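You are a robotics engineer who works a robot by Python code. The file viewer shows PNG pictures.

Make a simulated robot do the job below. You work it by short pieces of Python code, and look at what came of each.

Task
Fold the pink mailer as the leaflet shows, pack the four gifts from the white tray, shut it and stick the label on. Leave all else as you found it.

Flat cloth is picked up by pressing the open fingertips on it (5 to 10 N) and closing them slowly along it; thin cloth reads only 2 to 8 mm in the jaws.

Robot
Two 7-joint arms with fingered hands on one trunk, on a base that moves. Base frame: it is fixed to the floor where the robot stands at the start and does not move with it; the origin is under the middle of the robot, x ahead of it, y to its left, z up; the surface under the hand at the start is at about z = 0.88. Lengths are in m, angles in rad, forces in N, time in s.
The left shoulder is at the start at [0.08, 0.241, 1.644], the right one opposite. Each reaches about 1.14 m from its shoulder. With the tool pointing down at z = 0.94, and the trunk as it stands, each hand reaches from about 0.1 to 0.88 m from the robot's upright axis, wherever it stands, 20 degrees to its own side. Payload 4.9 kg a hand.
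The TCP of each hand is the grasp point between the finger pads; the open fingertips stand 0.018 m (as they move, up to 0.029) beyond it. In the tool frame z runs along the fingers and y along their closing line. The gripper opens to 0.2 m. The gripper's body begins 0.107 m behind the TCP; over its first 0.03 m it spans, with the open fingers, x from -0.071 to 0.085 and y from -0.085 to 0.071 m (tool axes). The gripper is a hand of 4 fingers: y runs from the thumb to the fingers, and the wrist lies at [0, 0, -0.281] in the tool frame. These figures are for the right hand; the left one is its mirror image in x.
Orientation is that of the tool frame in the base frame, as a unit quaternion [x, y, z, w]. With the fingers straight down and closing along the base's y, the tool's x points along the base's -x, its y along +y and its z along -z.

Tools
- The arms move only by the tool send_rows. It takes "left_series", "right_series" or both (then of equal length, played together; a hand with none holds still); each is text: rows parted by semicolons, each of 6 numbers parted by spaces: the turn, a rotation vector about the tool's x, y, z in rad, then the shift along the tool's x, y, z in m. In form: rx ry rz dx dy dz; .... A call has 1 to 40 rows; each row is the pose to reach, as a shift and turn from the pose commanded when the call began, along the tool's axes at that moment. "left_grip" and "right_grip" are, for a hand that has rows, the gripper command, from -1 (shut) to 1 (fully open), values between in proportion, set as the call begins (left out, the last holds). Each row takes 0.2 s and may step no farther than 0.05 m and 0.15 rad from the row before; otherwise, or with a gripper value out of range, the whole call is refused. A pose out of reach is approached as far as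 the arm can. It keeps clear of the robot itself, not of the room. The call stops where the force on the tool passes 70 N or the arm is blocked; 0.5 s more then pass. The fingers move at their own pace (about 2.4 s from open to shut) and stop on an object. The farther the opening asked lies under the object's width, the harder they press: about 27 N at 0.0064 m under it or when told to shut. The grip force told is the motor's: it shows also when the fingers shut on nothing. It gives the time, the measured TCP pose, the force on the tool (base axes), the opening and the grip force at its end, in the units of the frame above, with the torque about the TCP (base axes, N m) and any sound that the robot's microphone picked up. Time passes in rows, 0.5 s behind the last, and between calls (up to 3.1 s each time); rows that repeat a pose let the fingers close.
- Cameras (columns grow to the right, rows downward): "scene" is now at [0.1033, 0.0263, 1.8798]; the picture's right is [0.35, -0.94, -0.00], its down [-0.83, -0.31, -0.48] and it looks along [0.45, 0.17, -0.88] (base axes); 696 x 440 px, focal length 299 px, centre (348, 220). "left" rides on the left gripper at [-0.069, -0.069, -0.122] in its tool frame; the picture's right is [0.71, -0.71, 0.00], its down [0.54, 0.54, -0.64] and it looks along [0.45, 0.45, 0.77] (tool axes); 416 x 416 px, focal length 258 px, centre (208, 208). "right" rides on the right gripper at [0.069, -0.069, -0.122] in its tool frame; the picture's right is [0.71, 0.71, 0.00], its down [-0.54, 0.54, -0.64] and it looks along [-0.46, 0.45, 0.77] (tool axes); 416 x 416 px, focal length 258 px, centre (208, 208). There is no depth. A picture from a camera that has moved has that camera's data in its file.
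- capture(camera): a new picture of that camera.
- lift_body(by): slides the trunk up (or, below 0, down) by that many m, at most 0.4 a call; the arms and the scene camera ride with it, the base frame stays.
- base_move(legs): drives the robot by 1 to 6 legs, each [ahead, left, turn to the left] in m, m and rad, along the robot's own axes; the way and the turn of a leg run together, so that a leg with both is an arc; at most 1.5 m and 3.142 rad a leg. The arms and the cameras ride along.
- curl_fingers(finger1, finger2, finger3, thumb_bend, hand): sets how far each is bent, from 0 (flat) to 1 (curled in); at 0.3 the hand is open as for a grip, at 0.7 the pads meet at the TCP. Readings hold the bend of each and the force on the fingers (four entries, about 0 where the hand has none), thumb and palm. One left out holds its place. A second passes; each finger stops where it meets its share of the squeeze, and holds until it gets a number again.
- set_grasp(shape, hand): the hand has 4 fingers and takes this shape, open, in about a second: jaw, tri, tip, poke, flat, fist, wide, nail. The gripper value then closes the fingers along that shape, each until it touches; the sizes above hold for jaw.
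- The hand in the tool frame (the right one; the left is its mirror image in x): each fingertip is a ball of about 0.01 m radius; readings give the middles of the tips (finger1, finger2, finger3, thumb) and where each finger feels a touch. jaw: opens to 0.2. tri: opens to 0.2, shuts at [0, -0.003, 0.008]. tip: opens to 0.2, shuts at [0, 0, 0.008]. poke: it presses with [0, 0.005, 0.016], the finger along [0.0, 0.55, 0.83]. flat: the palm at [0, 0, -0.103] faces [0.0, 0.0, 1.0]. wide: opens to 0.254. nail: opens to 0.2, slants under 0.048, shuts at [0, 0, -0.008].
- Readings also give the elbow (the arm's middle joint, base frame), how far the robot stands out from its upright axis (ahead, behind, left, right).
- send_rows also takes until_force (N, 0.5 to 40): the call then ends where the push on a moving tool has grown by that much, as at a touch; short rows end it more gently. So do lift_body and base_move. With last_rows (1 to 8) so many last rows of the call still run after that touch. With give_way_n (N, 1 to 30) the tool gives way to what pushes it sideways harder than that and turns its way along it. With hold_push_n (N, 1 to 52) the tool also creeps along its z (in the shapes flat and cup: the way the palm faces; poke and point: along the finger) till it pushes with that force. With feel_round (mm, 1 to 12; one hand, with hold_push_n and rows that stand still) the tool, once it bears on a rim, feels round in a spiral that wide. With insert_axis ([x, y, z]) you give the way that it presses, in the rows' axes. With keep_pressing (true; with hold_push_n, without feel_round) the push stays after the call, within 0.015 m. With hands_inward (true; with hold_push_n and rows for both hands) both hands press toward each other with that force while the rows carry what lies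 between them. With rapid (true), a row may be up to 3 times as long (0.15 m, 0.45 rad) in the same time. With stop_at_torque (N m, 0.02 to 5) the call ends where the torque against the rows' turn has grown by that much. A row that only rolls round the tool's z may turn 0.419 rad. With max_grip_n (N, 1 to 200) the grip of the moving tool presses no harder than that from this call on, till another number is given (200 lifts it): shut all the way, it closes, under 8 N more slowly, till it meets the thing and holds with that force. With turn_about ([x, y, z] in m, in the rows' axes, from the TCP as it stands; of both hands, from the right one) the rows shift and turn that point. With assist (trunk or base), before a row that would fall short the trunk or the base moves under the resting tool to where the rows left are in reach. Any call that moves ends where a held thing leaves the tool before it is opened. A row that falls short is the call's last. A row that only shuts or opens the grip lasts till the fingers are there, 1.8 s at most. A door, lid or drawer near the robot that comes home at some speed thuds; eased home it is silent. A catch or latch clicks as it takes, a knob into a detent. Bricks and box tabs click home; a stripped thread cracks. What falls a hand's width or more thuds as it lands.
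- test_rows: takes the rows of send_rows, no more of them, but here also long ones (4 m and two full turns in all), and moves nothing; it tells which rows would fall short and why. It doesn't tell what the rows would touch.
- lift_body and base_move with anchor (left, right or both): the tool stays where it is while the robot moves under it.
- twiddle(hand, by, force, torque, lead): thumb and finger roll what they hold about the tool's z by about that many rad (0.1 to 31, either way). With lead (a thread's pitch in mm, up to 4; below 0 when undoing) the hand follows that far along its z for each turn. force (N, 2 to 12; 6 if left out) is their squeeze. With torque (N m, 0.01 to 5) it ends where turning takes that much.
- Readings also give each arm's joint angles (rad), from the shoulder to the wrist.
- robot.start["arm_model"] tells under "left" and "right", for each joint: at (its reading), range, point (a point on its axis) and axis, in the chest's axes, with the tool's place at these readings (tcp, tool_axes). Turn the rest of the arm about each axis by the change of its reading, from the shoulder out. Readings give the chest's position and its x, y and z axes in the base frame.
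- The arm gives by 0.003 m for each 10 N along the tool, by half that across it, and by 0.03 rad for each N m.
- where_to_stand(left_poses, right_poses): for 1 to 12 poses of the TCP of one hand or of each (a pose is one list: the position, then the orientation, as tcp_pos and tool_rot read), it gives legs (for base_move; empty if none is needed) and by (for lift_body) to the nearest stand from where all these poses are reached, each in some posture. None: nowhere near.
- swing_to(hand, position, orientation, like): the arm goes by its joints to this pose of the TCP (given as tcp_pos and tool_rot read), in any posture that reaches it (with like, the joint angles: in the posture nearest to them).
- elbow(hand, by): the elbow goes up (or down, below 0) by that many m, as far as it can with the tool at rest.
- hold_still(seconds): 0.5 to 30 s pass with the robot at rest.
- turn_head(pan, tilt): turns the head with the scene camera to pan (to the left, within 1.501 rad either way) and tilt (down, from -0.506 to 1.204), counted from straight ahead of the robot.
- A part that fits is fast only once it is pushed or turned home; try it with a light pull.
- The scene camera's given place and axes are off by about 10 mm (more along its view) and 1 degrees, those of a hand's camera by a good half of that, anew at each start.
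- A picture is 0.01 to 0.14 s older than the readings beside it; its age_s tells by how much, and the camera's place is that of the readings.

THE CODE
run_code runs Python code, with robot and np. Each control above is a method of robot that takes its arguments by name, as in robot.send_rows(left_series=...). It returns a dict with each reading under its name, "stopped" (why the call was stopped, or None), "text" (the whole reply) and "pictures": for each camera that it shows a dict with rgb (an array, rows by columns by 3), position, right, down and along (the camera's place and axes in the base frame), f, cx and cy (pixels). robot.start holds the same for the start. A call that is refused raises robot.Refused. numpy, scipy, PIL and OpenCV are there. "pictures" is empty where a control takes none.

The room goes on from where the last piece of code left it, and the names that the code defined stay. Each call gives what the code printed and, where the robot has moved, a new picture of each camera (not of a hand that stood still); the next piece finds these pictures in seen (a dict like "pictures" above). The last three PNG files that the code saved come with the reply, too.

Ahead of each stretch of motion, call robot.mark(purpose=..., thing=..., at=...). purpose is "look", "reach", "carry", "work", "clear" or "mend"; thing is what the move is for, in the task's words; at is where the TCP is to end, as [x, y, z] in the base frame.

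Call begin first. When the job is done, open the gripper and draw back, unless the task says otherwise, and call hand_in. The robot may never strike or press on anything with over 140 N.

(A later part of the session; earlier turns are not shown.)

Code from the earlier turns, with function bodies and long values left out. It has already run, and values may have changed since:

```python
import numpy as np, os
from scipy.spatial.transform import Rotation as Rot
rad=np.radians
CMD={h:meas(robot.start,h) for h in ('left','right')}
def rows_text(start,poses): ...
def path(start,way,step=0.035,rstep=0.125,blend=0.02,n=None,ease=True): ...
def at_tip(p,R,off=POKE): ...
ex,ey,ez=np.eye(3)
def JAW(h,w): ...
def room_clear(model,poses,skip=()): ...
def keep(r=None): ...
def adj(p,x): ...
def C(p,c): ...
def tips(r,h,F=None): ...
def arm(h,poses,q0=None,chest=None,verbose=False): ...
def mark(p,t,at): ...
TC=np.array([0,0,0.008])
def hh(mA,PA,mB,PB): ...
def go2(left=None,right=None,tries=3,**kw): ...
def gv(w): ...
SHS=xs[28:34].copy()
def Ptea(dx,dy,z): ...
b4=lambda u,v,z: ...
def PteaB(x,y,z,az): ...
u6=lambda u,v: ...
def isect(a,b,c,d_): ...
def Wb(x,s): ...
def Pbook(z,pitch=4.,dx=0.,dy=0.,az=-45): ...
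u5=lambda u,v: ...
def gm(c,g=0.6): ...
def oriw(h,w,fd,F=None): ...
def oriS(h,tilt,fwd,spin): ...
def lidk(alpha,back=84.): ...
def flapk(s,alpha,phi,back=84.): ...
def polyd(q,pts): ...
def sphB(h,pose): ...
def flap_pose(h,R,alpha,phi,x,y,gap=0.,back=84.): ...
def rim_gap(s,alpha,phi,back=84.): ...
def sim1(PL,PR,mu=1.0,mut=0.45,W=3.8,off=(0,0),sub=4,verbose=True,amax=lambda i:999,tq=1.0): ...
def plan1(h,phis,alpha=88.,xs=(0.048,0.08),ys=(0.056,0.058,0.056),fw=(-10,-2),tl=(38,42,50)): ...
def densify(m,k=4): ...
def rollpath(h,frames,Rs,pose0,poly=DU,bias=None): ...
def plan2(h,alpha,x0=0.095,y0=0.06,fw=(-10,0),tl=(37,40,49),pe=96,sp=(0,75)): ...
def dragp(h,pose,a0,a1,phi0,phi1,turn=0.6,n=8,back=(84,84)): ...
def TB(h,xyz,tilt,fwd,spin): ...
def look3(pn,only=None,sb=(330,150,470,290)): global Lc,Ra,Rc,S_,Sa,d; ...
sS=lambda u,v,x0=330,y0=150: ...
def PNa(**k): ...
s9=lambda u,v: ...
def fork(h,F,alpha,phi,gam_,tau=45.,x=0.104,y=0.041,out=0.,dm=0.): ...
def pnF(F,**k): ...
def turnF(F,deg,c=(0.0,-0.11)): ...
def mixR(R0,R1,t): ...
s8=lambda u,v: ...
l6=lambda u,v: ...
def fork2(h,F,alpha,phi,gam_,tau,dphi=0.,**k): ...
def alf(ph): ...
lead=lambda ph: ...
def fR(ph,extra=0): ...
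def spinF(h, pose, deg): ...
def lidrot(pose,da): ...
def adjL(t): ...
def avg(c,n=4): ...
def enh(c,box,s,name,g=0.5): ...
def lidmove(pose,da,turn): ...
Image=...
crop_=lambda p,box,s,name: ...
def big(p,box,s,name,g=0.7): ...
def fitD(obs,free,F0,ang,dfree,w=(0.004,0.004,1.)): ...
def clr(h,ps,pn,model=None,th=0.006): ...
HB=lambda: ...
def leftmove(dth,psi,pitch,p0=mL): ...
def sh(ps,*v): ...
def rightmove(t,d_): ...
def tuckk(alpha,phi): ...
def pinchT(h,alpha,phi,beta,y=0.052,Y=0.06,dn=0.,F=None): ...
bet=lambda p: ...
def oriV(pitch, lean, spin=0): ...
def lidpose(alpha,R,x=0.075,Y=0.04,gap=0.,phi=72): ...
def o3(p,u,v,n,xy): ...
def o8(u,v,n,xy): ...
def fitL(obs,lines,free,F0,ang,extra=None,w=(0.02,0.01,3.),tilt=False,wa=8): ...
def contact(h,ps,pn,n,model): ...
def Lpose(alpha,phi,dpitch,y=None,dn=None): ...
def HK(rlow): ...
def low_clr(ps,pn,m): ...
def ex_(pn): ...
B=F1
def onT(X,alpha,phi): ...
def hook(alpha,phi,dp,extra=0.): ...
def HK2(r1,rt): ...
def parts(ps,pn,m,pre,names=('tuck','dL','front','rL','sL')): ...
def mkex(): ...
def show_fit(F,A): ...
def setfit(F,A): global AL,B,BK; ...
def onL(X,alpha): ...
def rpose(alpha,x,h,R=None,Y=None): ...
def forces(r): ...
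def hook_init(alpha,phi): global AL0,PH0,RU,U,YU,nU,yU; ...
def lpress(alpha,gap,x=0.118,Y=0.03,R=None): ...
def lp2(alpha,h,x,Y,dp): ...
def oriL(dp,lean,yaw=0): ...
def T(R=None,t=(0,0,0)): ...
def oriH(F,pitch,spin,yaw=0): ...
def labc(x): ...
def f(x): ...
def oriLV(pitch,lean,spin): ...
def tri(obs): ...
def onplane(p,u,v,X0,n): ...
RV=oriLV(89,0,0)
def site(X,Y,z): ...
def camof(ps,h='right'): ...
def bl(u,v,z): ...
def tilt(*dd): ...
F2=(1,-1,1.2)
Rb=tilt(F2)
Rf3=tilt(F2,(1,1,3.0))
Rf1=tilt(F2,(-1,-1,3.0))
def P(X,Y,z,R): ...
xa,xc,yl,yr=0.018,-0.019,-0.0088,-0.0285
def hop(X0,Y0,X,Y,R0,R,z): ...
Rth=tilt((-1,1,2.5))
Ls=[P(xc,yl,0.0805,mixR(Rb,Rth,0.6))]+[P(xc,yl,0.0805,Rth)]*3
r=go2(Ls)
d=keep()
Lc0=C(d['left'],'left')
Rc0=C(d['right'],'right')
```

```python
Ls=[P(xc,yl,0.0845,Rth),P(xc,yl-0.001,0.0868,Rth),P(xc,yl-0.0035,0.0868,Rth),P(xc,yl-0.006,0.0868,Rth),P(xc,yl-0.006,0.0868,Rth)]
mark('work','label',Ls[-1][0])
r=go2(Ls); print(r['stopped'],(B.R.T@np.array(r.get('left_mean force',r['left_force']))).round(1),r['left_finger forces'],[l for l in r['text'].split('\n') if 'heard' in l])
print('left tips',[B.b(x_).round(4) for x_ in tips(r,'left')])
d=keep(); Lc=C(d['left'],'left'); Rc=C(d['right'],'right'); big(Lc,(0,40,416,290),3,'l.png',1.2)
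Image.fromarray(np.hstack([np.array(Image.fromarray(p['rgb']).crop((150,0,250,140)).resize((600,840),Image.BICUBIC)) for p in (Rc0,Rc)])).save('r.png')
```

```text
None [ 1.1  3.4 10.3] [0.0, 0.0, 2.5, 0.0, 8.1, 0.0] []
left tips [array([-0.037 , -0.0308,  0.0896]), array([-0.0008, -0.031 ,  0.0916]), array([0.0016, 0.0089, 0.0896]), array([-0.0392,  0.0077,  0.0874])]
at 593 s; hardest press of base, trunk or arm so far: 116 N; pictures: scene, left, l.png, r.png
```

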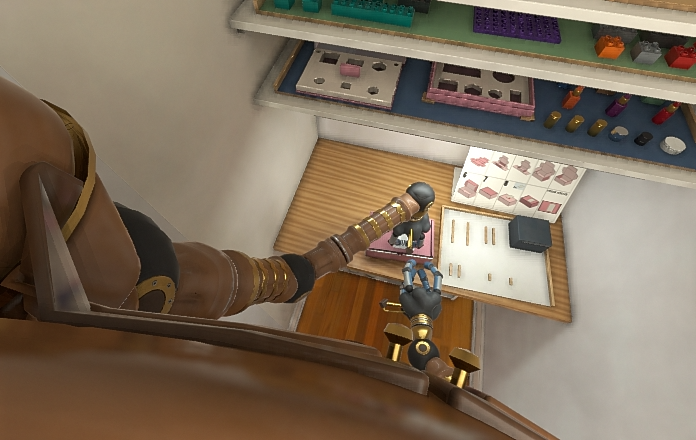

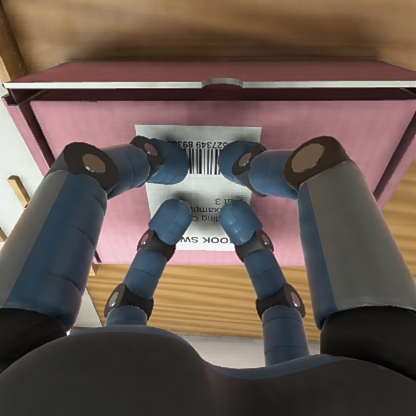

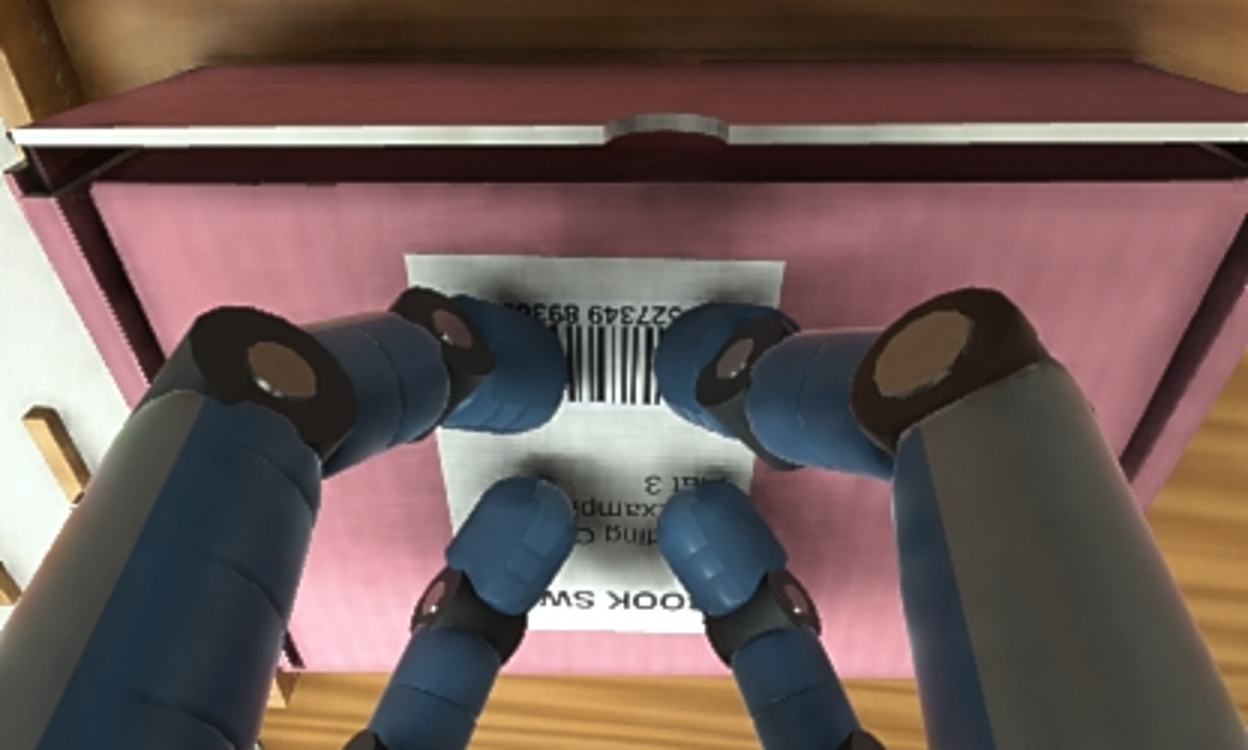

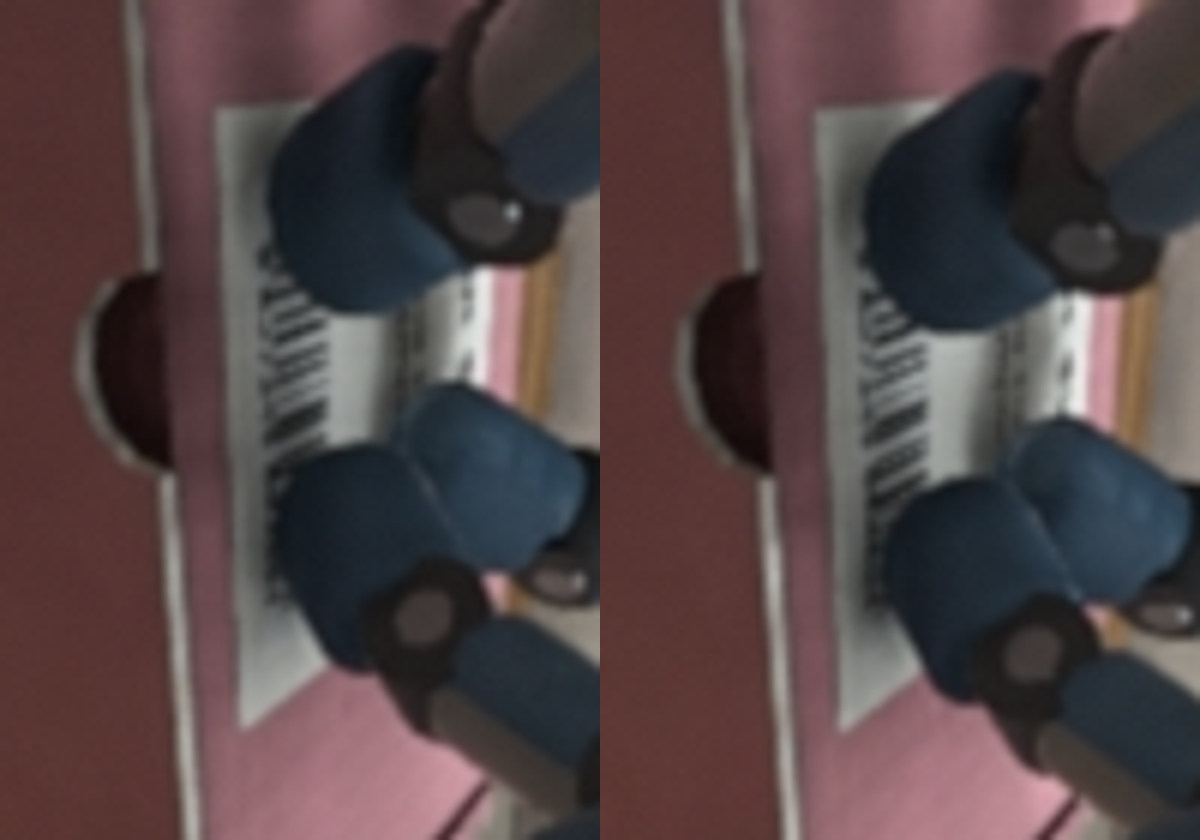

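```python
Ls=[P(xc,yl-0.008,0.0878,Rth),P(xc,yl-0.0105,0.0883,Rth),P(xc,yl-0.013,0.0883,Rth),P(xc,yl-0.013,0.0883,Rth),P(xc,yl-0.013,0.0883,Rth)]
mark('work','label',Ls[-1][0])
r=go2(Ls); print(r['stopped'],(B.R.T@np.array(r.get('left_mean force',r['left_force']))).round(1),r['left_finger forces'],[l for l in r['text'].split('\n') if 'heard' in l])
print('left tips',[B.b(x_).round(4) for x_ in tips(r,'left')])
d=keep(); Lc=C(d['left'],'left'); Rc=C(d['right'],'right'); big(Lc,(0,40,416,290),3,'l.png',1.2)
Image.fromarray(np.hstack([np.array(Image.fromarray(p['rgb']).crop((150,0,250,140)).resize((600,840),Image.BICUBIC)) for p in (Rc0,Rc)])).save('r.png')
```

```text
None [-1.4  3.2  8.2] [0.0, 0.0, 0.1, 0.0, 8.6, 0.0] []
left tips [array([-0.0379, -0.0383,  0.0899]), array([-0.0017, -0.0385,  0.0917]), array([-0.0005, -0.002 ,  0.0913]), array([-0.0399, -0.0014,  0.088 ])]
at 594 s; hardest press of base, trunk or arm so far: 116 N; pictures: scene, left, l.png, r.png
```

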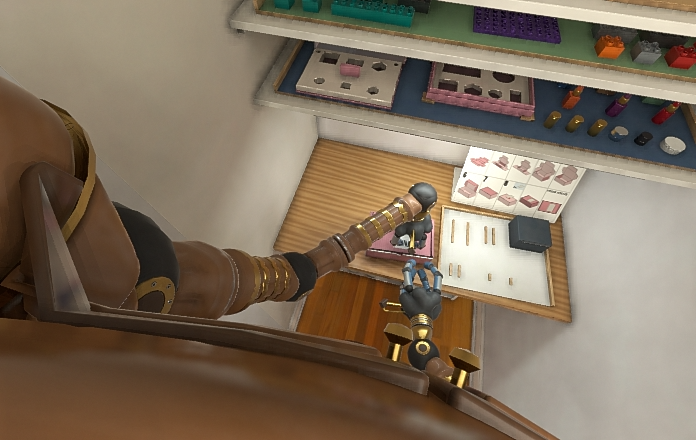

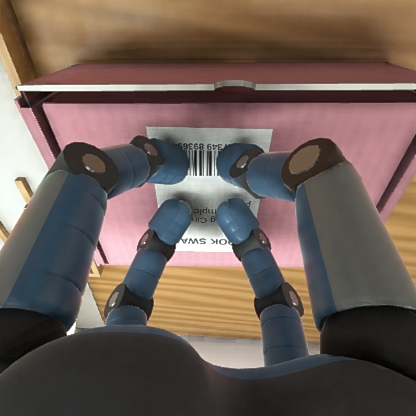

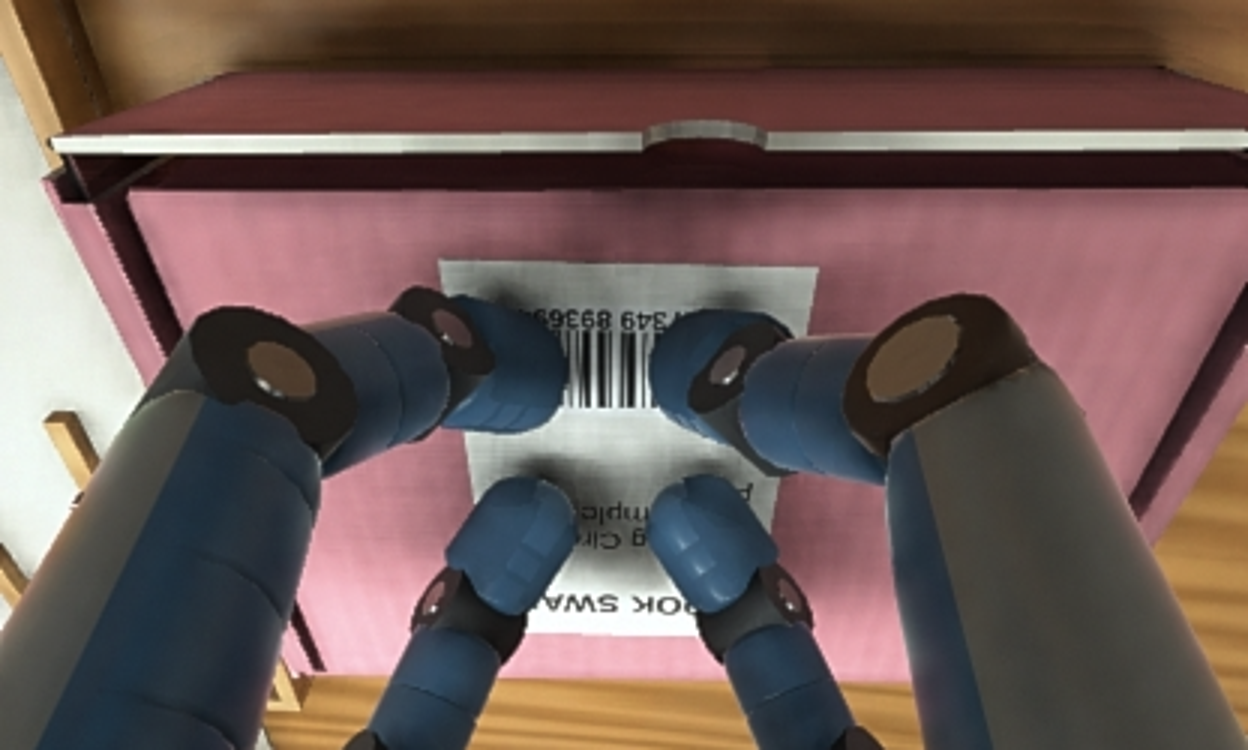

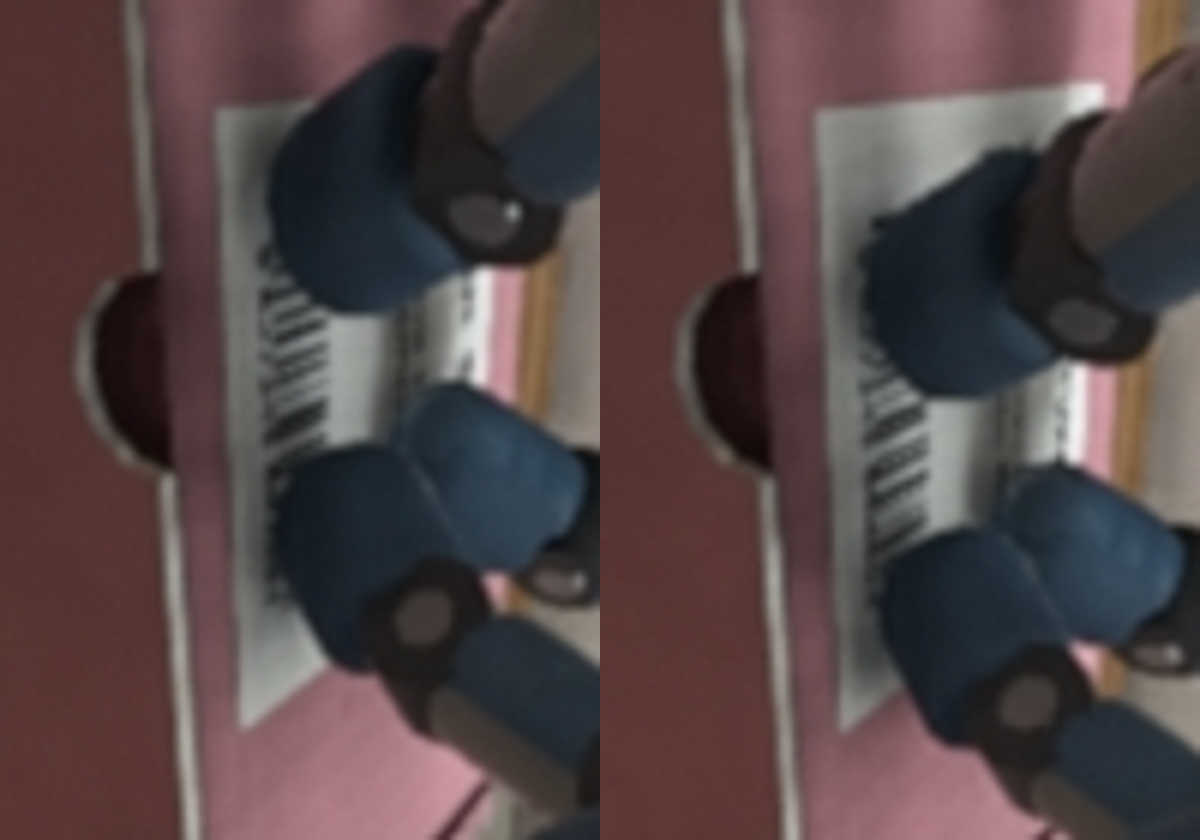

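```python
cl=CMD['left']; cr=CMD['right']
endL=at_tip(B.w(-0.09,0.17,0.235),oriLV(72,0,0),TC); endR=at_tip(B.w(-0.17,-0.25,0.22),oriH(B,35,90,0),TC)
Ls=path(cl,[sh(cl,0,0.003,0.05),endL],n=11,blend=0.03); Rs=path(cr,[sh(cr,-0.015,-0.05,0.015),endR],n=11,blend=0.03)
pn=PNa(); worst=[]
for k in range(len(Ls)):
    t=0.2*(k+1)+0.3; ml=JAW('left',min(0.2,0.032+0.085*t)); mr_=JAW('right',min(0.2,0.045+0.085*t))
    worst.append((hh(ml,[Ls[k]],mr_,[Rs[k]])[0],min(clr('left',Ls[k],pn,ml,0.2).values(),default=1),min(clr('right',Rs[k],pn,mr_,0.2).values(),default=1),room_clear(ml,[Ls[k]]),room_clear(mr_,[Rs[k]])))
for w_ in worst: print(w_)
aL=arm('left',Ls); aR=arm('right',Rs); print(aL,aR)
print(robot.test_rows(left_series=rows_text(cl,Ls),right_series=rows_text(cr,Rs))['text'])
```

```text
(0.033, 0.0101, 0.0739, {}, {})
(0.044, 0.0357, 0.0818, {}, {})
(0.032, 0.0515, 0.0889, {}, {})
(0.029, 0.0609, 0.0953, {}, {})
(0.047, 0.0721, 0.1013, {}, {})
(0.076, 0.0856, 0.1079, {}, {})
(0.111, 0.0997, 0.115, {}, {})
(0.15, 0.113, 0.1225, {}, {})
(0.19, 0.1254, 0.132, {}, {})
(0.229, 0.1371, 0.1442, {}, {})
(0.246, 0.1429, 0.1511, {}, {})
{'margin': (0.32, 6, 6), 'err': np.float64(0.0), 'wall': np.float64(0.113), 'furn': np.float64(0.059), 'q': array([ 0.14, -0.24, -0.38,  2.15, -0.22, -1.65, -0.4 ])} {'margin': (0.13, 2, 10), 'err': np.float64(0.0), 'wall': np.float64(0.032), 'furn': np.float64(0.301), 'q': array([-1.4 , -1.02,  0.52,  2.08,  2.55,  0.63, -0.95])}
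every row is in reach
left fingertips at the last pose, as now bent (base frame): [[0.48, 0.134, 1.109], [0.514, 0.142, 1.12], [0.507, 0.177, 1.12], [0.472, 0.17, 1.108]]
right fingertips at the last pose, as now bent (base frame): [[0.518, -0.247, 1.121], [0.528, -0.292, 1.121], [0.507, -0.284, 1.093], [0.501, -0.262, 1.092]]
at 594 s; hardest press of base, trunk or arm so far: 116 N; pictures: scene
```

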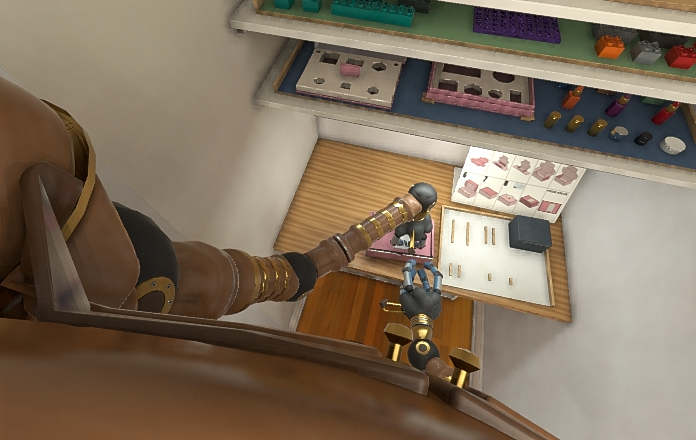

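```python
best=None
for X,Y_,z,pt in ((-0.15,-0.16,0.18,30),(-0.14,-0.17,0.19,35),(-0.13,-0.19,0.2,40),(-0.15,-0.15,0.16,25)):
    endR=at_tip(B.w(X,Y_,z),oriH(B,pt,90,0),TC); Rs=path(cr,[sh(cr,-0.008,-0.05,0.012),endR],n=11,blend=0.03); aR=arm('right',Rs)
    g=min(hh(JAW('left',min(0.2,0.032+0.085*(0.2*k+0.5))),[Ls[k]],JAW('right',min(0.2,0.045+0.085*(0.2*k+0.5))),[Rs[k]])[0] for k in range(11))
    c_=min(clr('right',Rs[-1],pn,JAW('right',0.2),0.3).values())
    print(X,Y_,z,pt,aR['margin'],aR['wall'],g,c_)
    if best is None and aR['margin'][0]>0.25 and aR['wall']>0.07 and g>0.015 and c_>0.06: best=Rs
assert best is not None and aL['margin'][0]>0.2
Rs=best
t_=robot.test_rows(left_series=rows_text(cl,Ls),right_series=rows_text(cr,Rs))['text']; assert 'every row' in t_
mark('clear','pink mailer',Ls[-1][0])
r=go2(Ls,Rs,left_grip=1,right_grip=1); print(r['stopped'],r['left_force'],r['right_force'],r['left_grip_width'],r['right_grip_width'],r['hardest press of base, trunk or arm so far'])
d=keep(); Lc=C(d['left'],'left'); Rc=C(d['right'],'right'); Sa=adj(C(d['scene'],'scene'),SHS)
big(Sa,(350,140,600,330),5,'s.png',1.0); big(Lc,(0,0,416,416),3,'l.png',0.8); big(Rc,(0,0,416,416),3,'r.png',0.8)
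```

```text
-0.15 -0.16 0.18 30 (0.39, 2, 10) 0.123 0.017 0.1007
-0.14 -0.17 0.19 35 (0.31, 5, 10) 0.095 0.016 0.1015
-0.13 -0.19 0.2 40 (0.09, 5, 10) 0.065 0.017 0.1039
-0.15 -0.15 0.16 25 (0.46, 2, 10) 0.162 0.012 0.0904
None [-1.1, -0.1, 0.0] [0.0, 0.5, -0.2] 0.1992 0.1999 116 N
at 597 s; hardest press of base, trunk or arm so far: 116 N; pictures: scene, right, left, s.png, l.png, r.png
```

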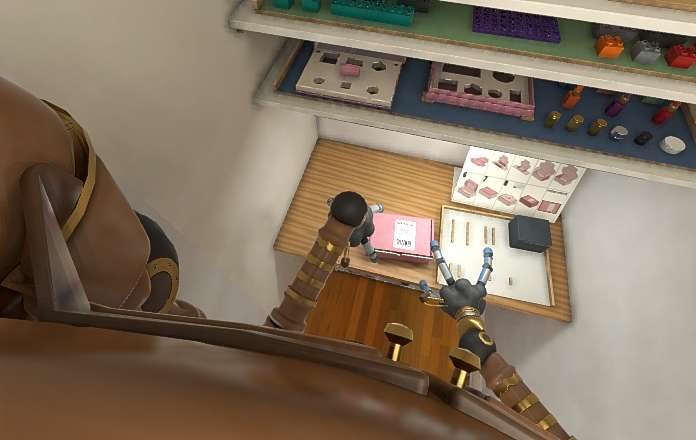

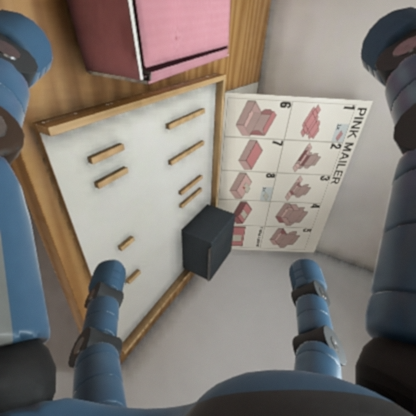

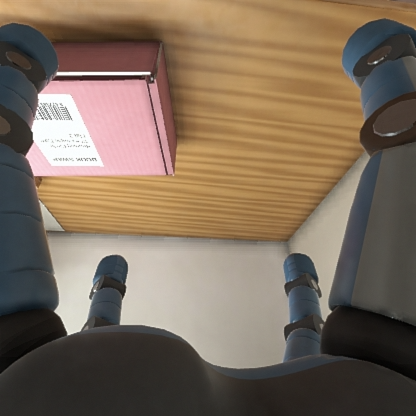

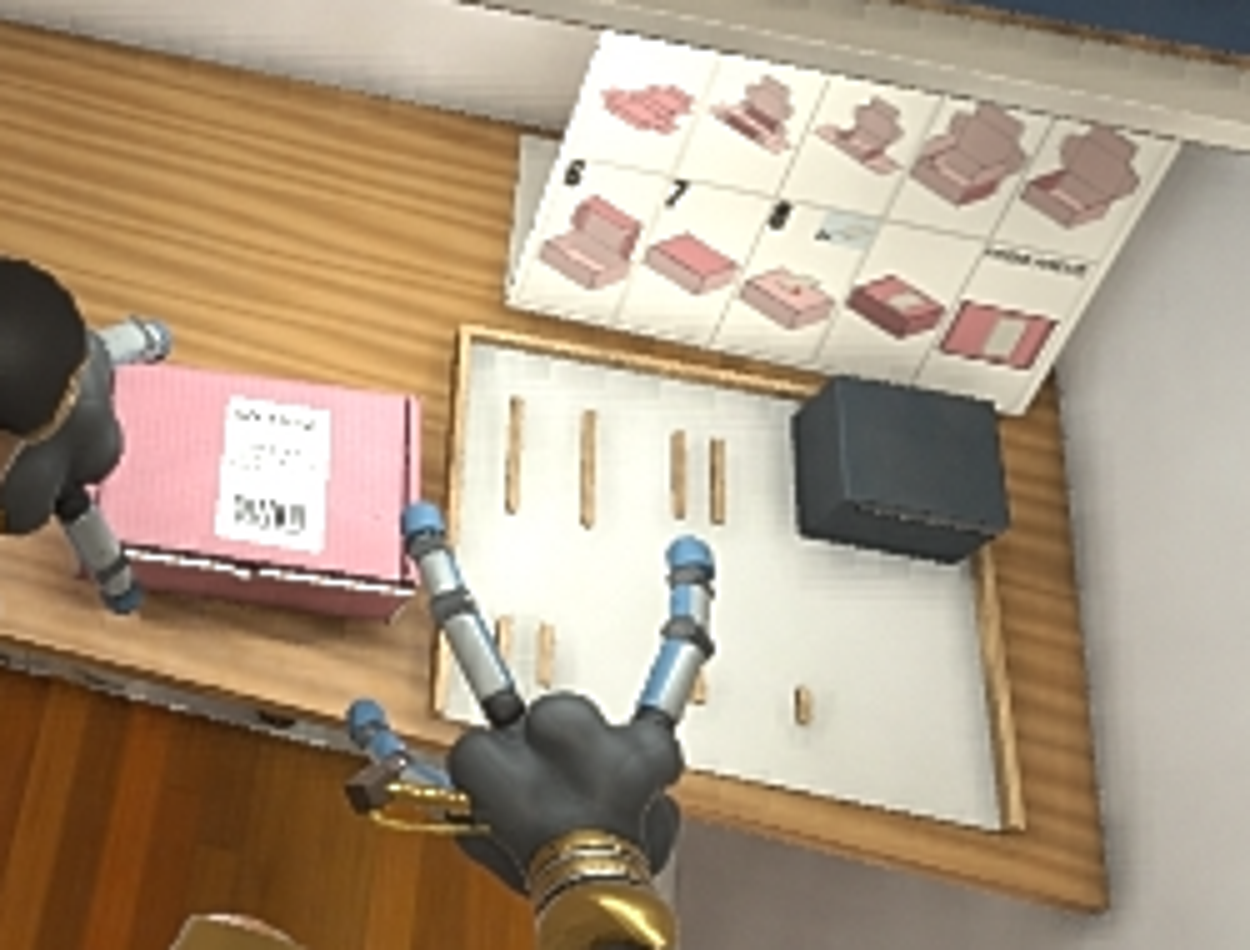

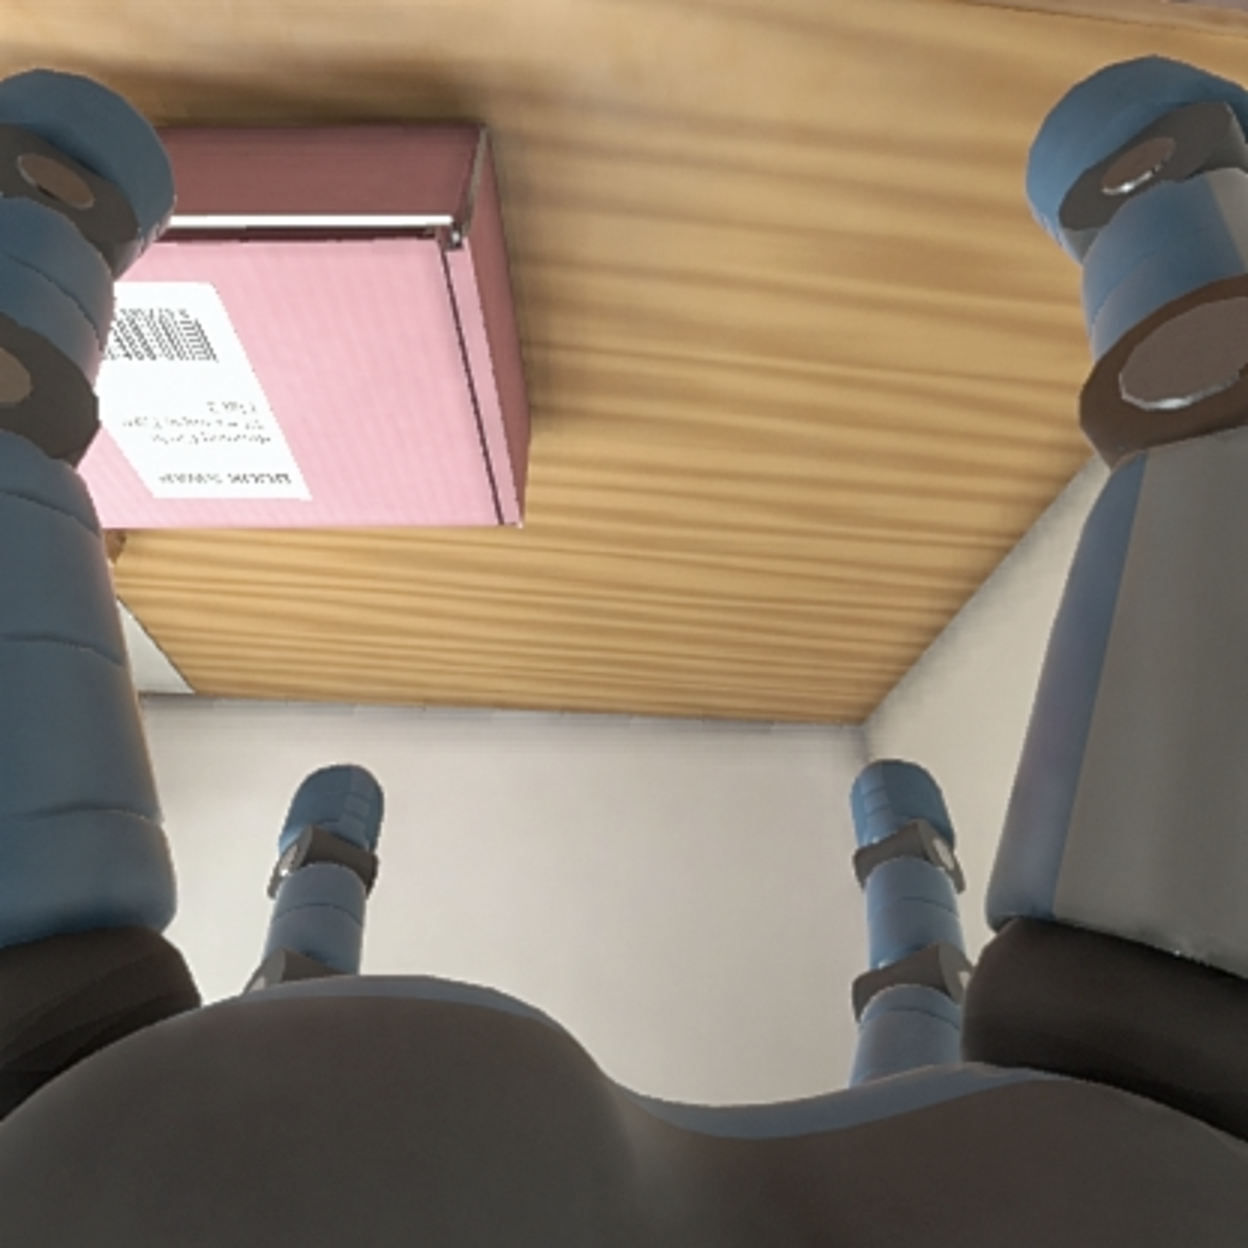

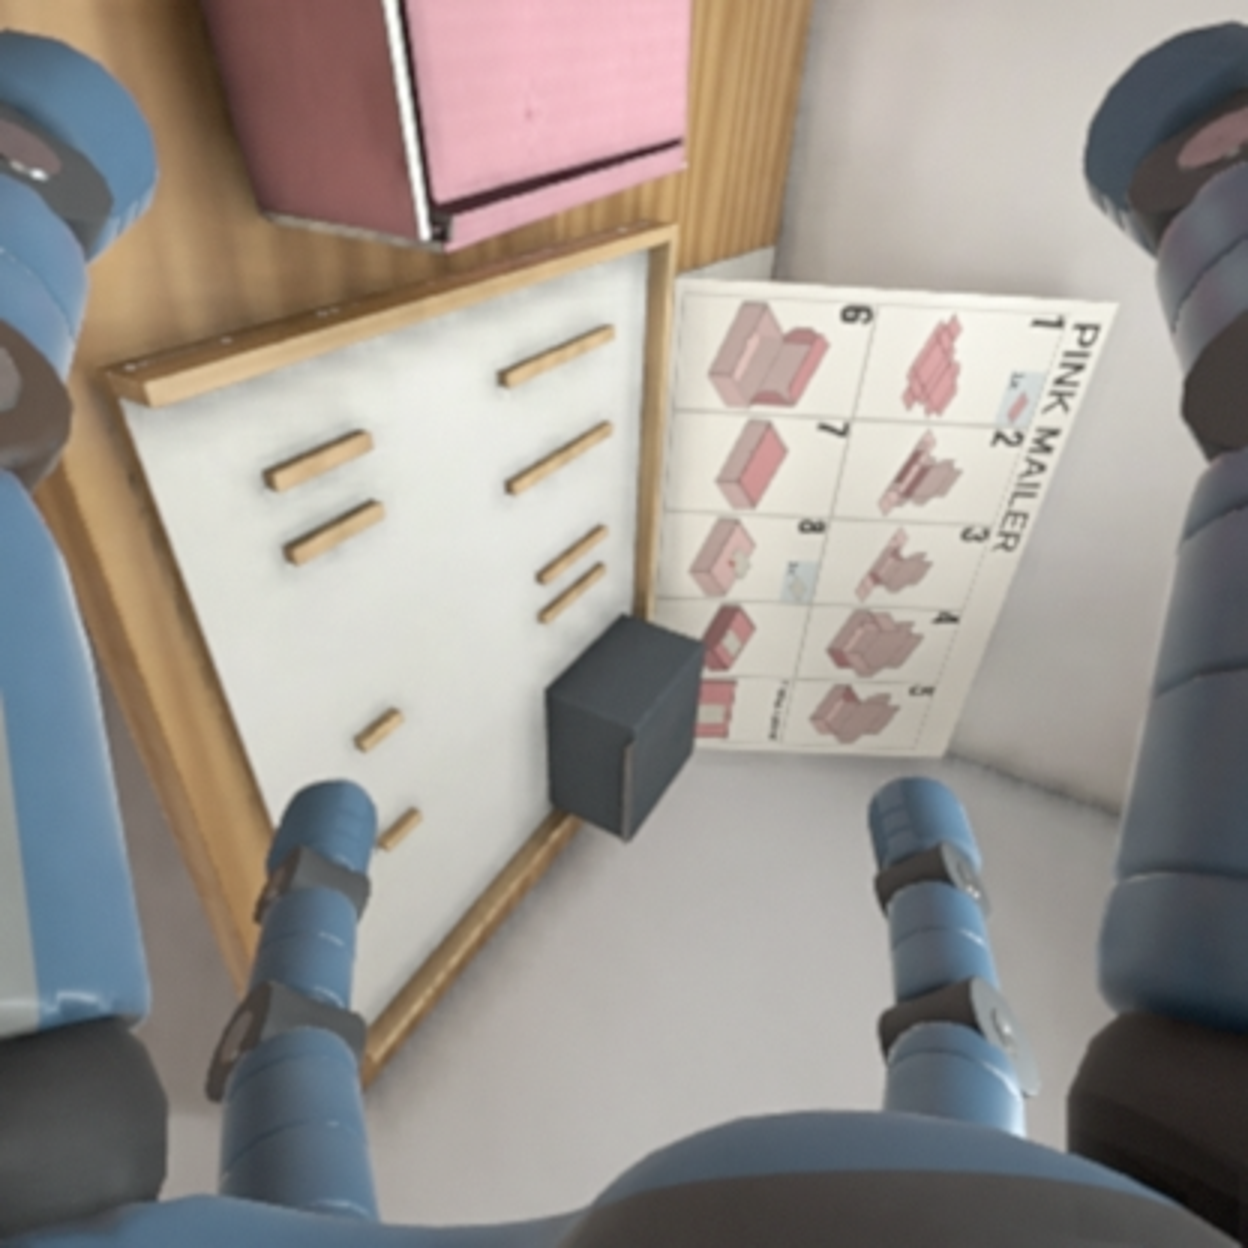

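```python
s0=robot.start['pictures']['scene']; s1=robot.capture(camera='scene')['pictures']['scene']
print(np.round(s0['position'],4),np.round(s1['position'],4),np.round(s0['along'],3),np.round(s1['along'],3))
a=np.vstack([s0['rgb'][:340,220:696],s1['rgb'][:340,220:696]])
Image.fromarray(a).resize((476*2,680*2),Image.BICUBIC).save('t.png')
```

```text
[0.1033 0.0263 1.8798] [0.1007 0.0229 1.961 ] [ 0.445  0.165 -0.88 ] [ 0.447  0.167 -0.879]
at 597 s; hardest press of base, trunk or arm so far: 116 N; pictures: t.png
```

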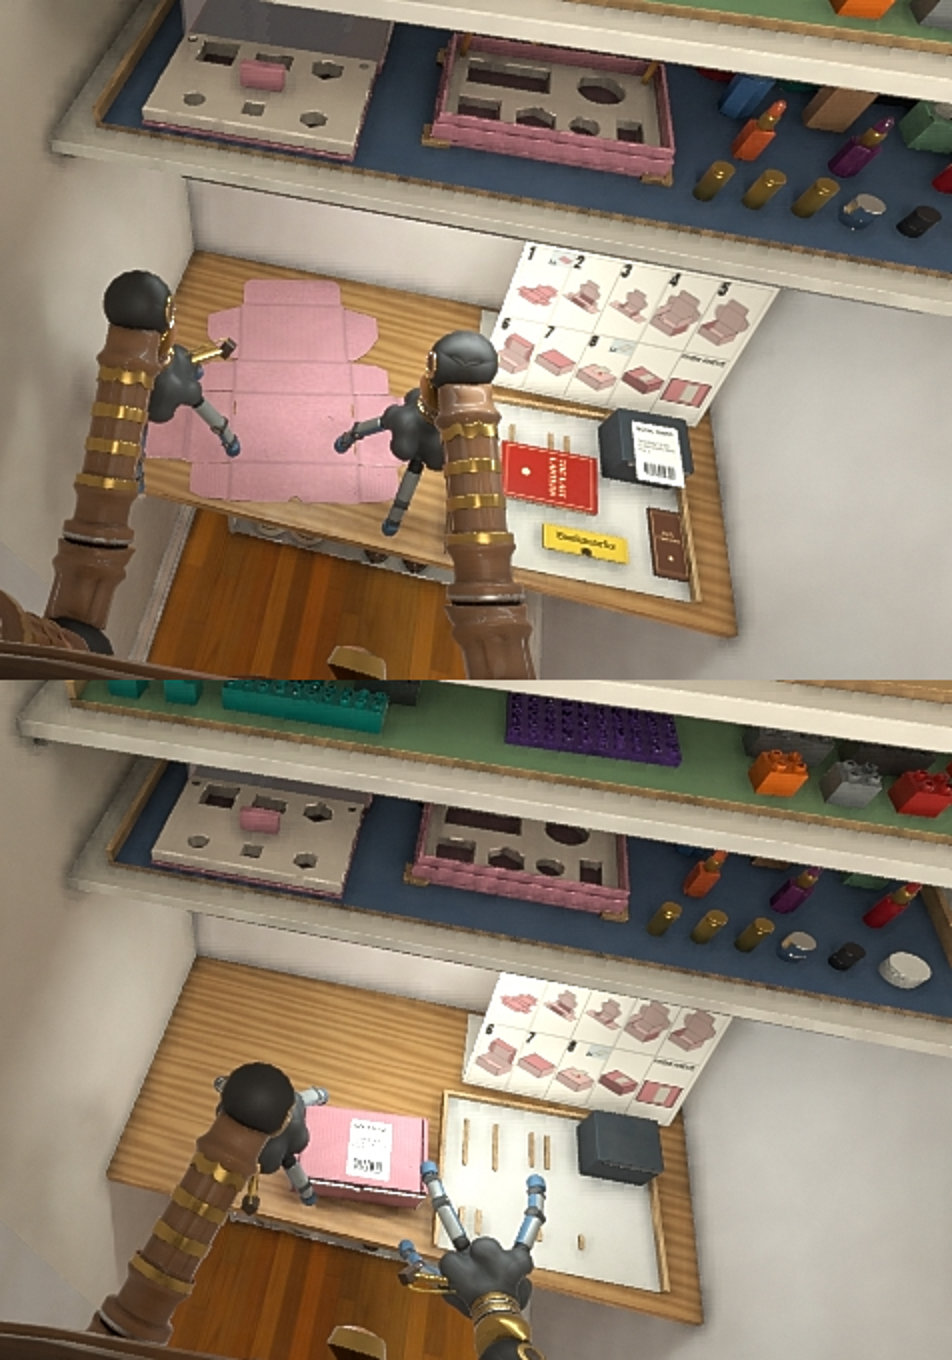

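Request:
hand_in()

```text
Handed in.
```

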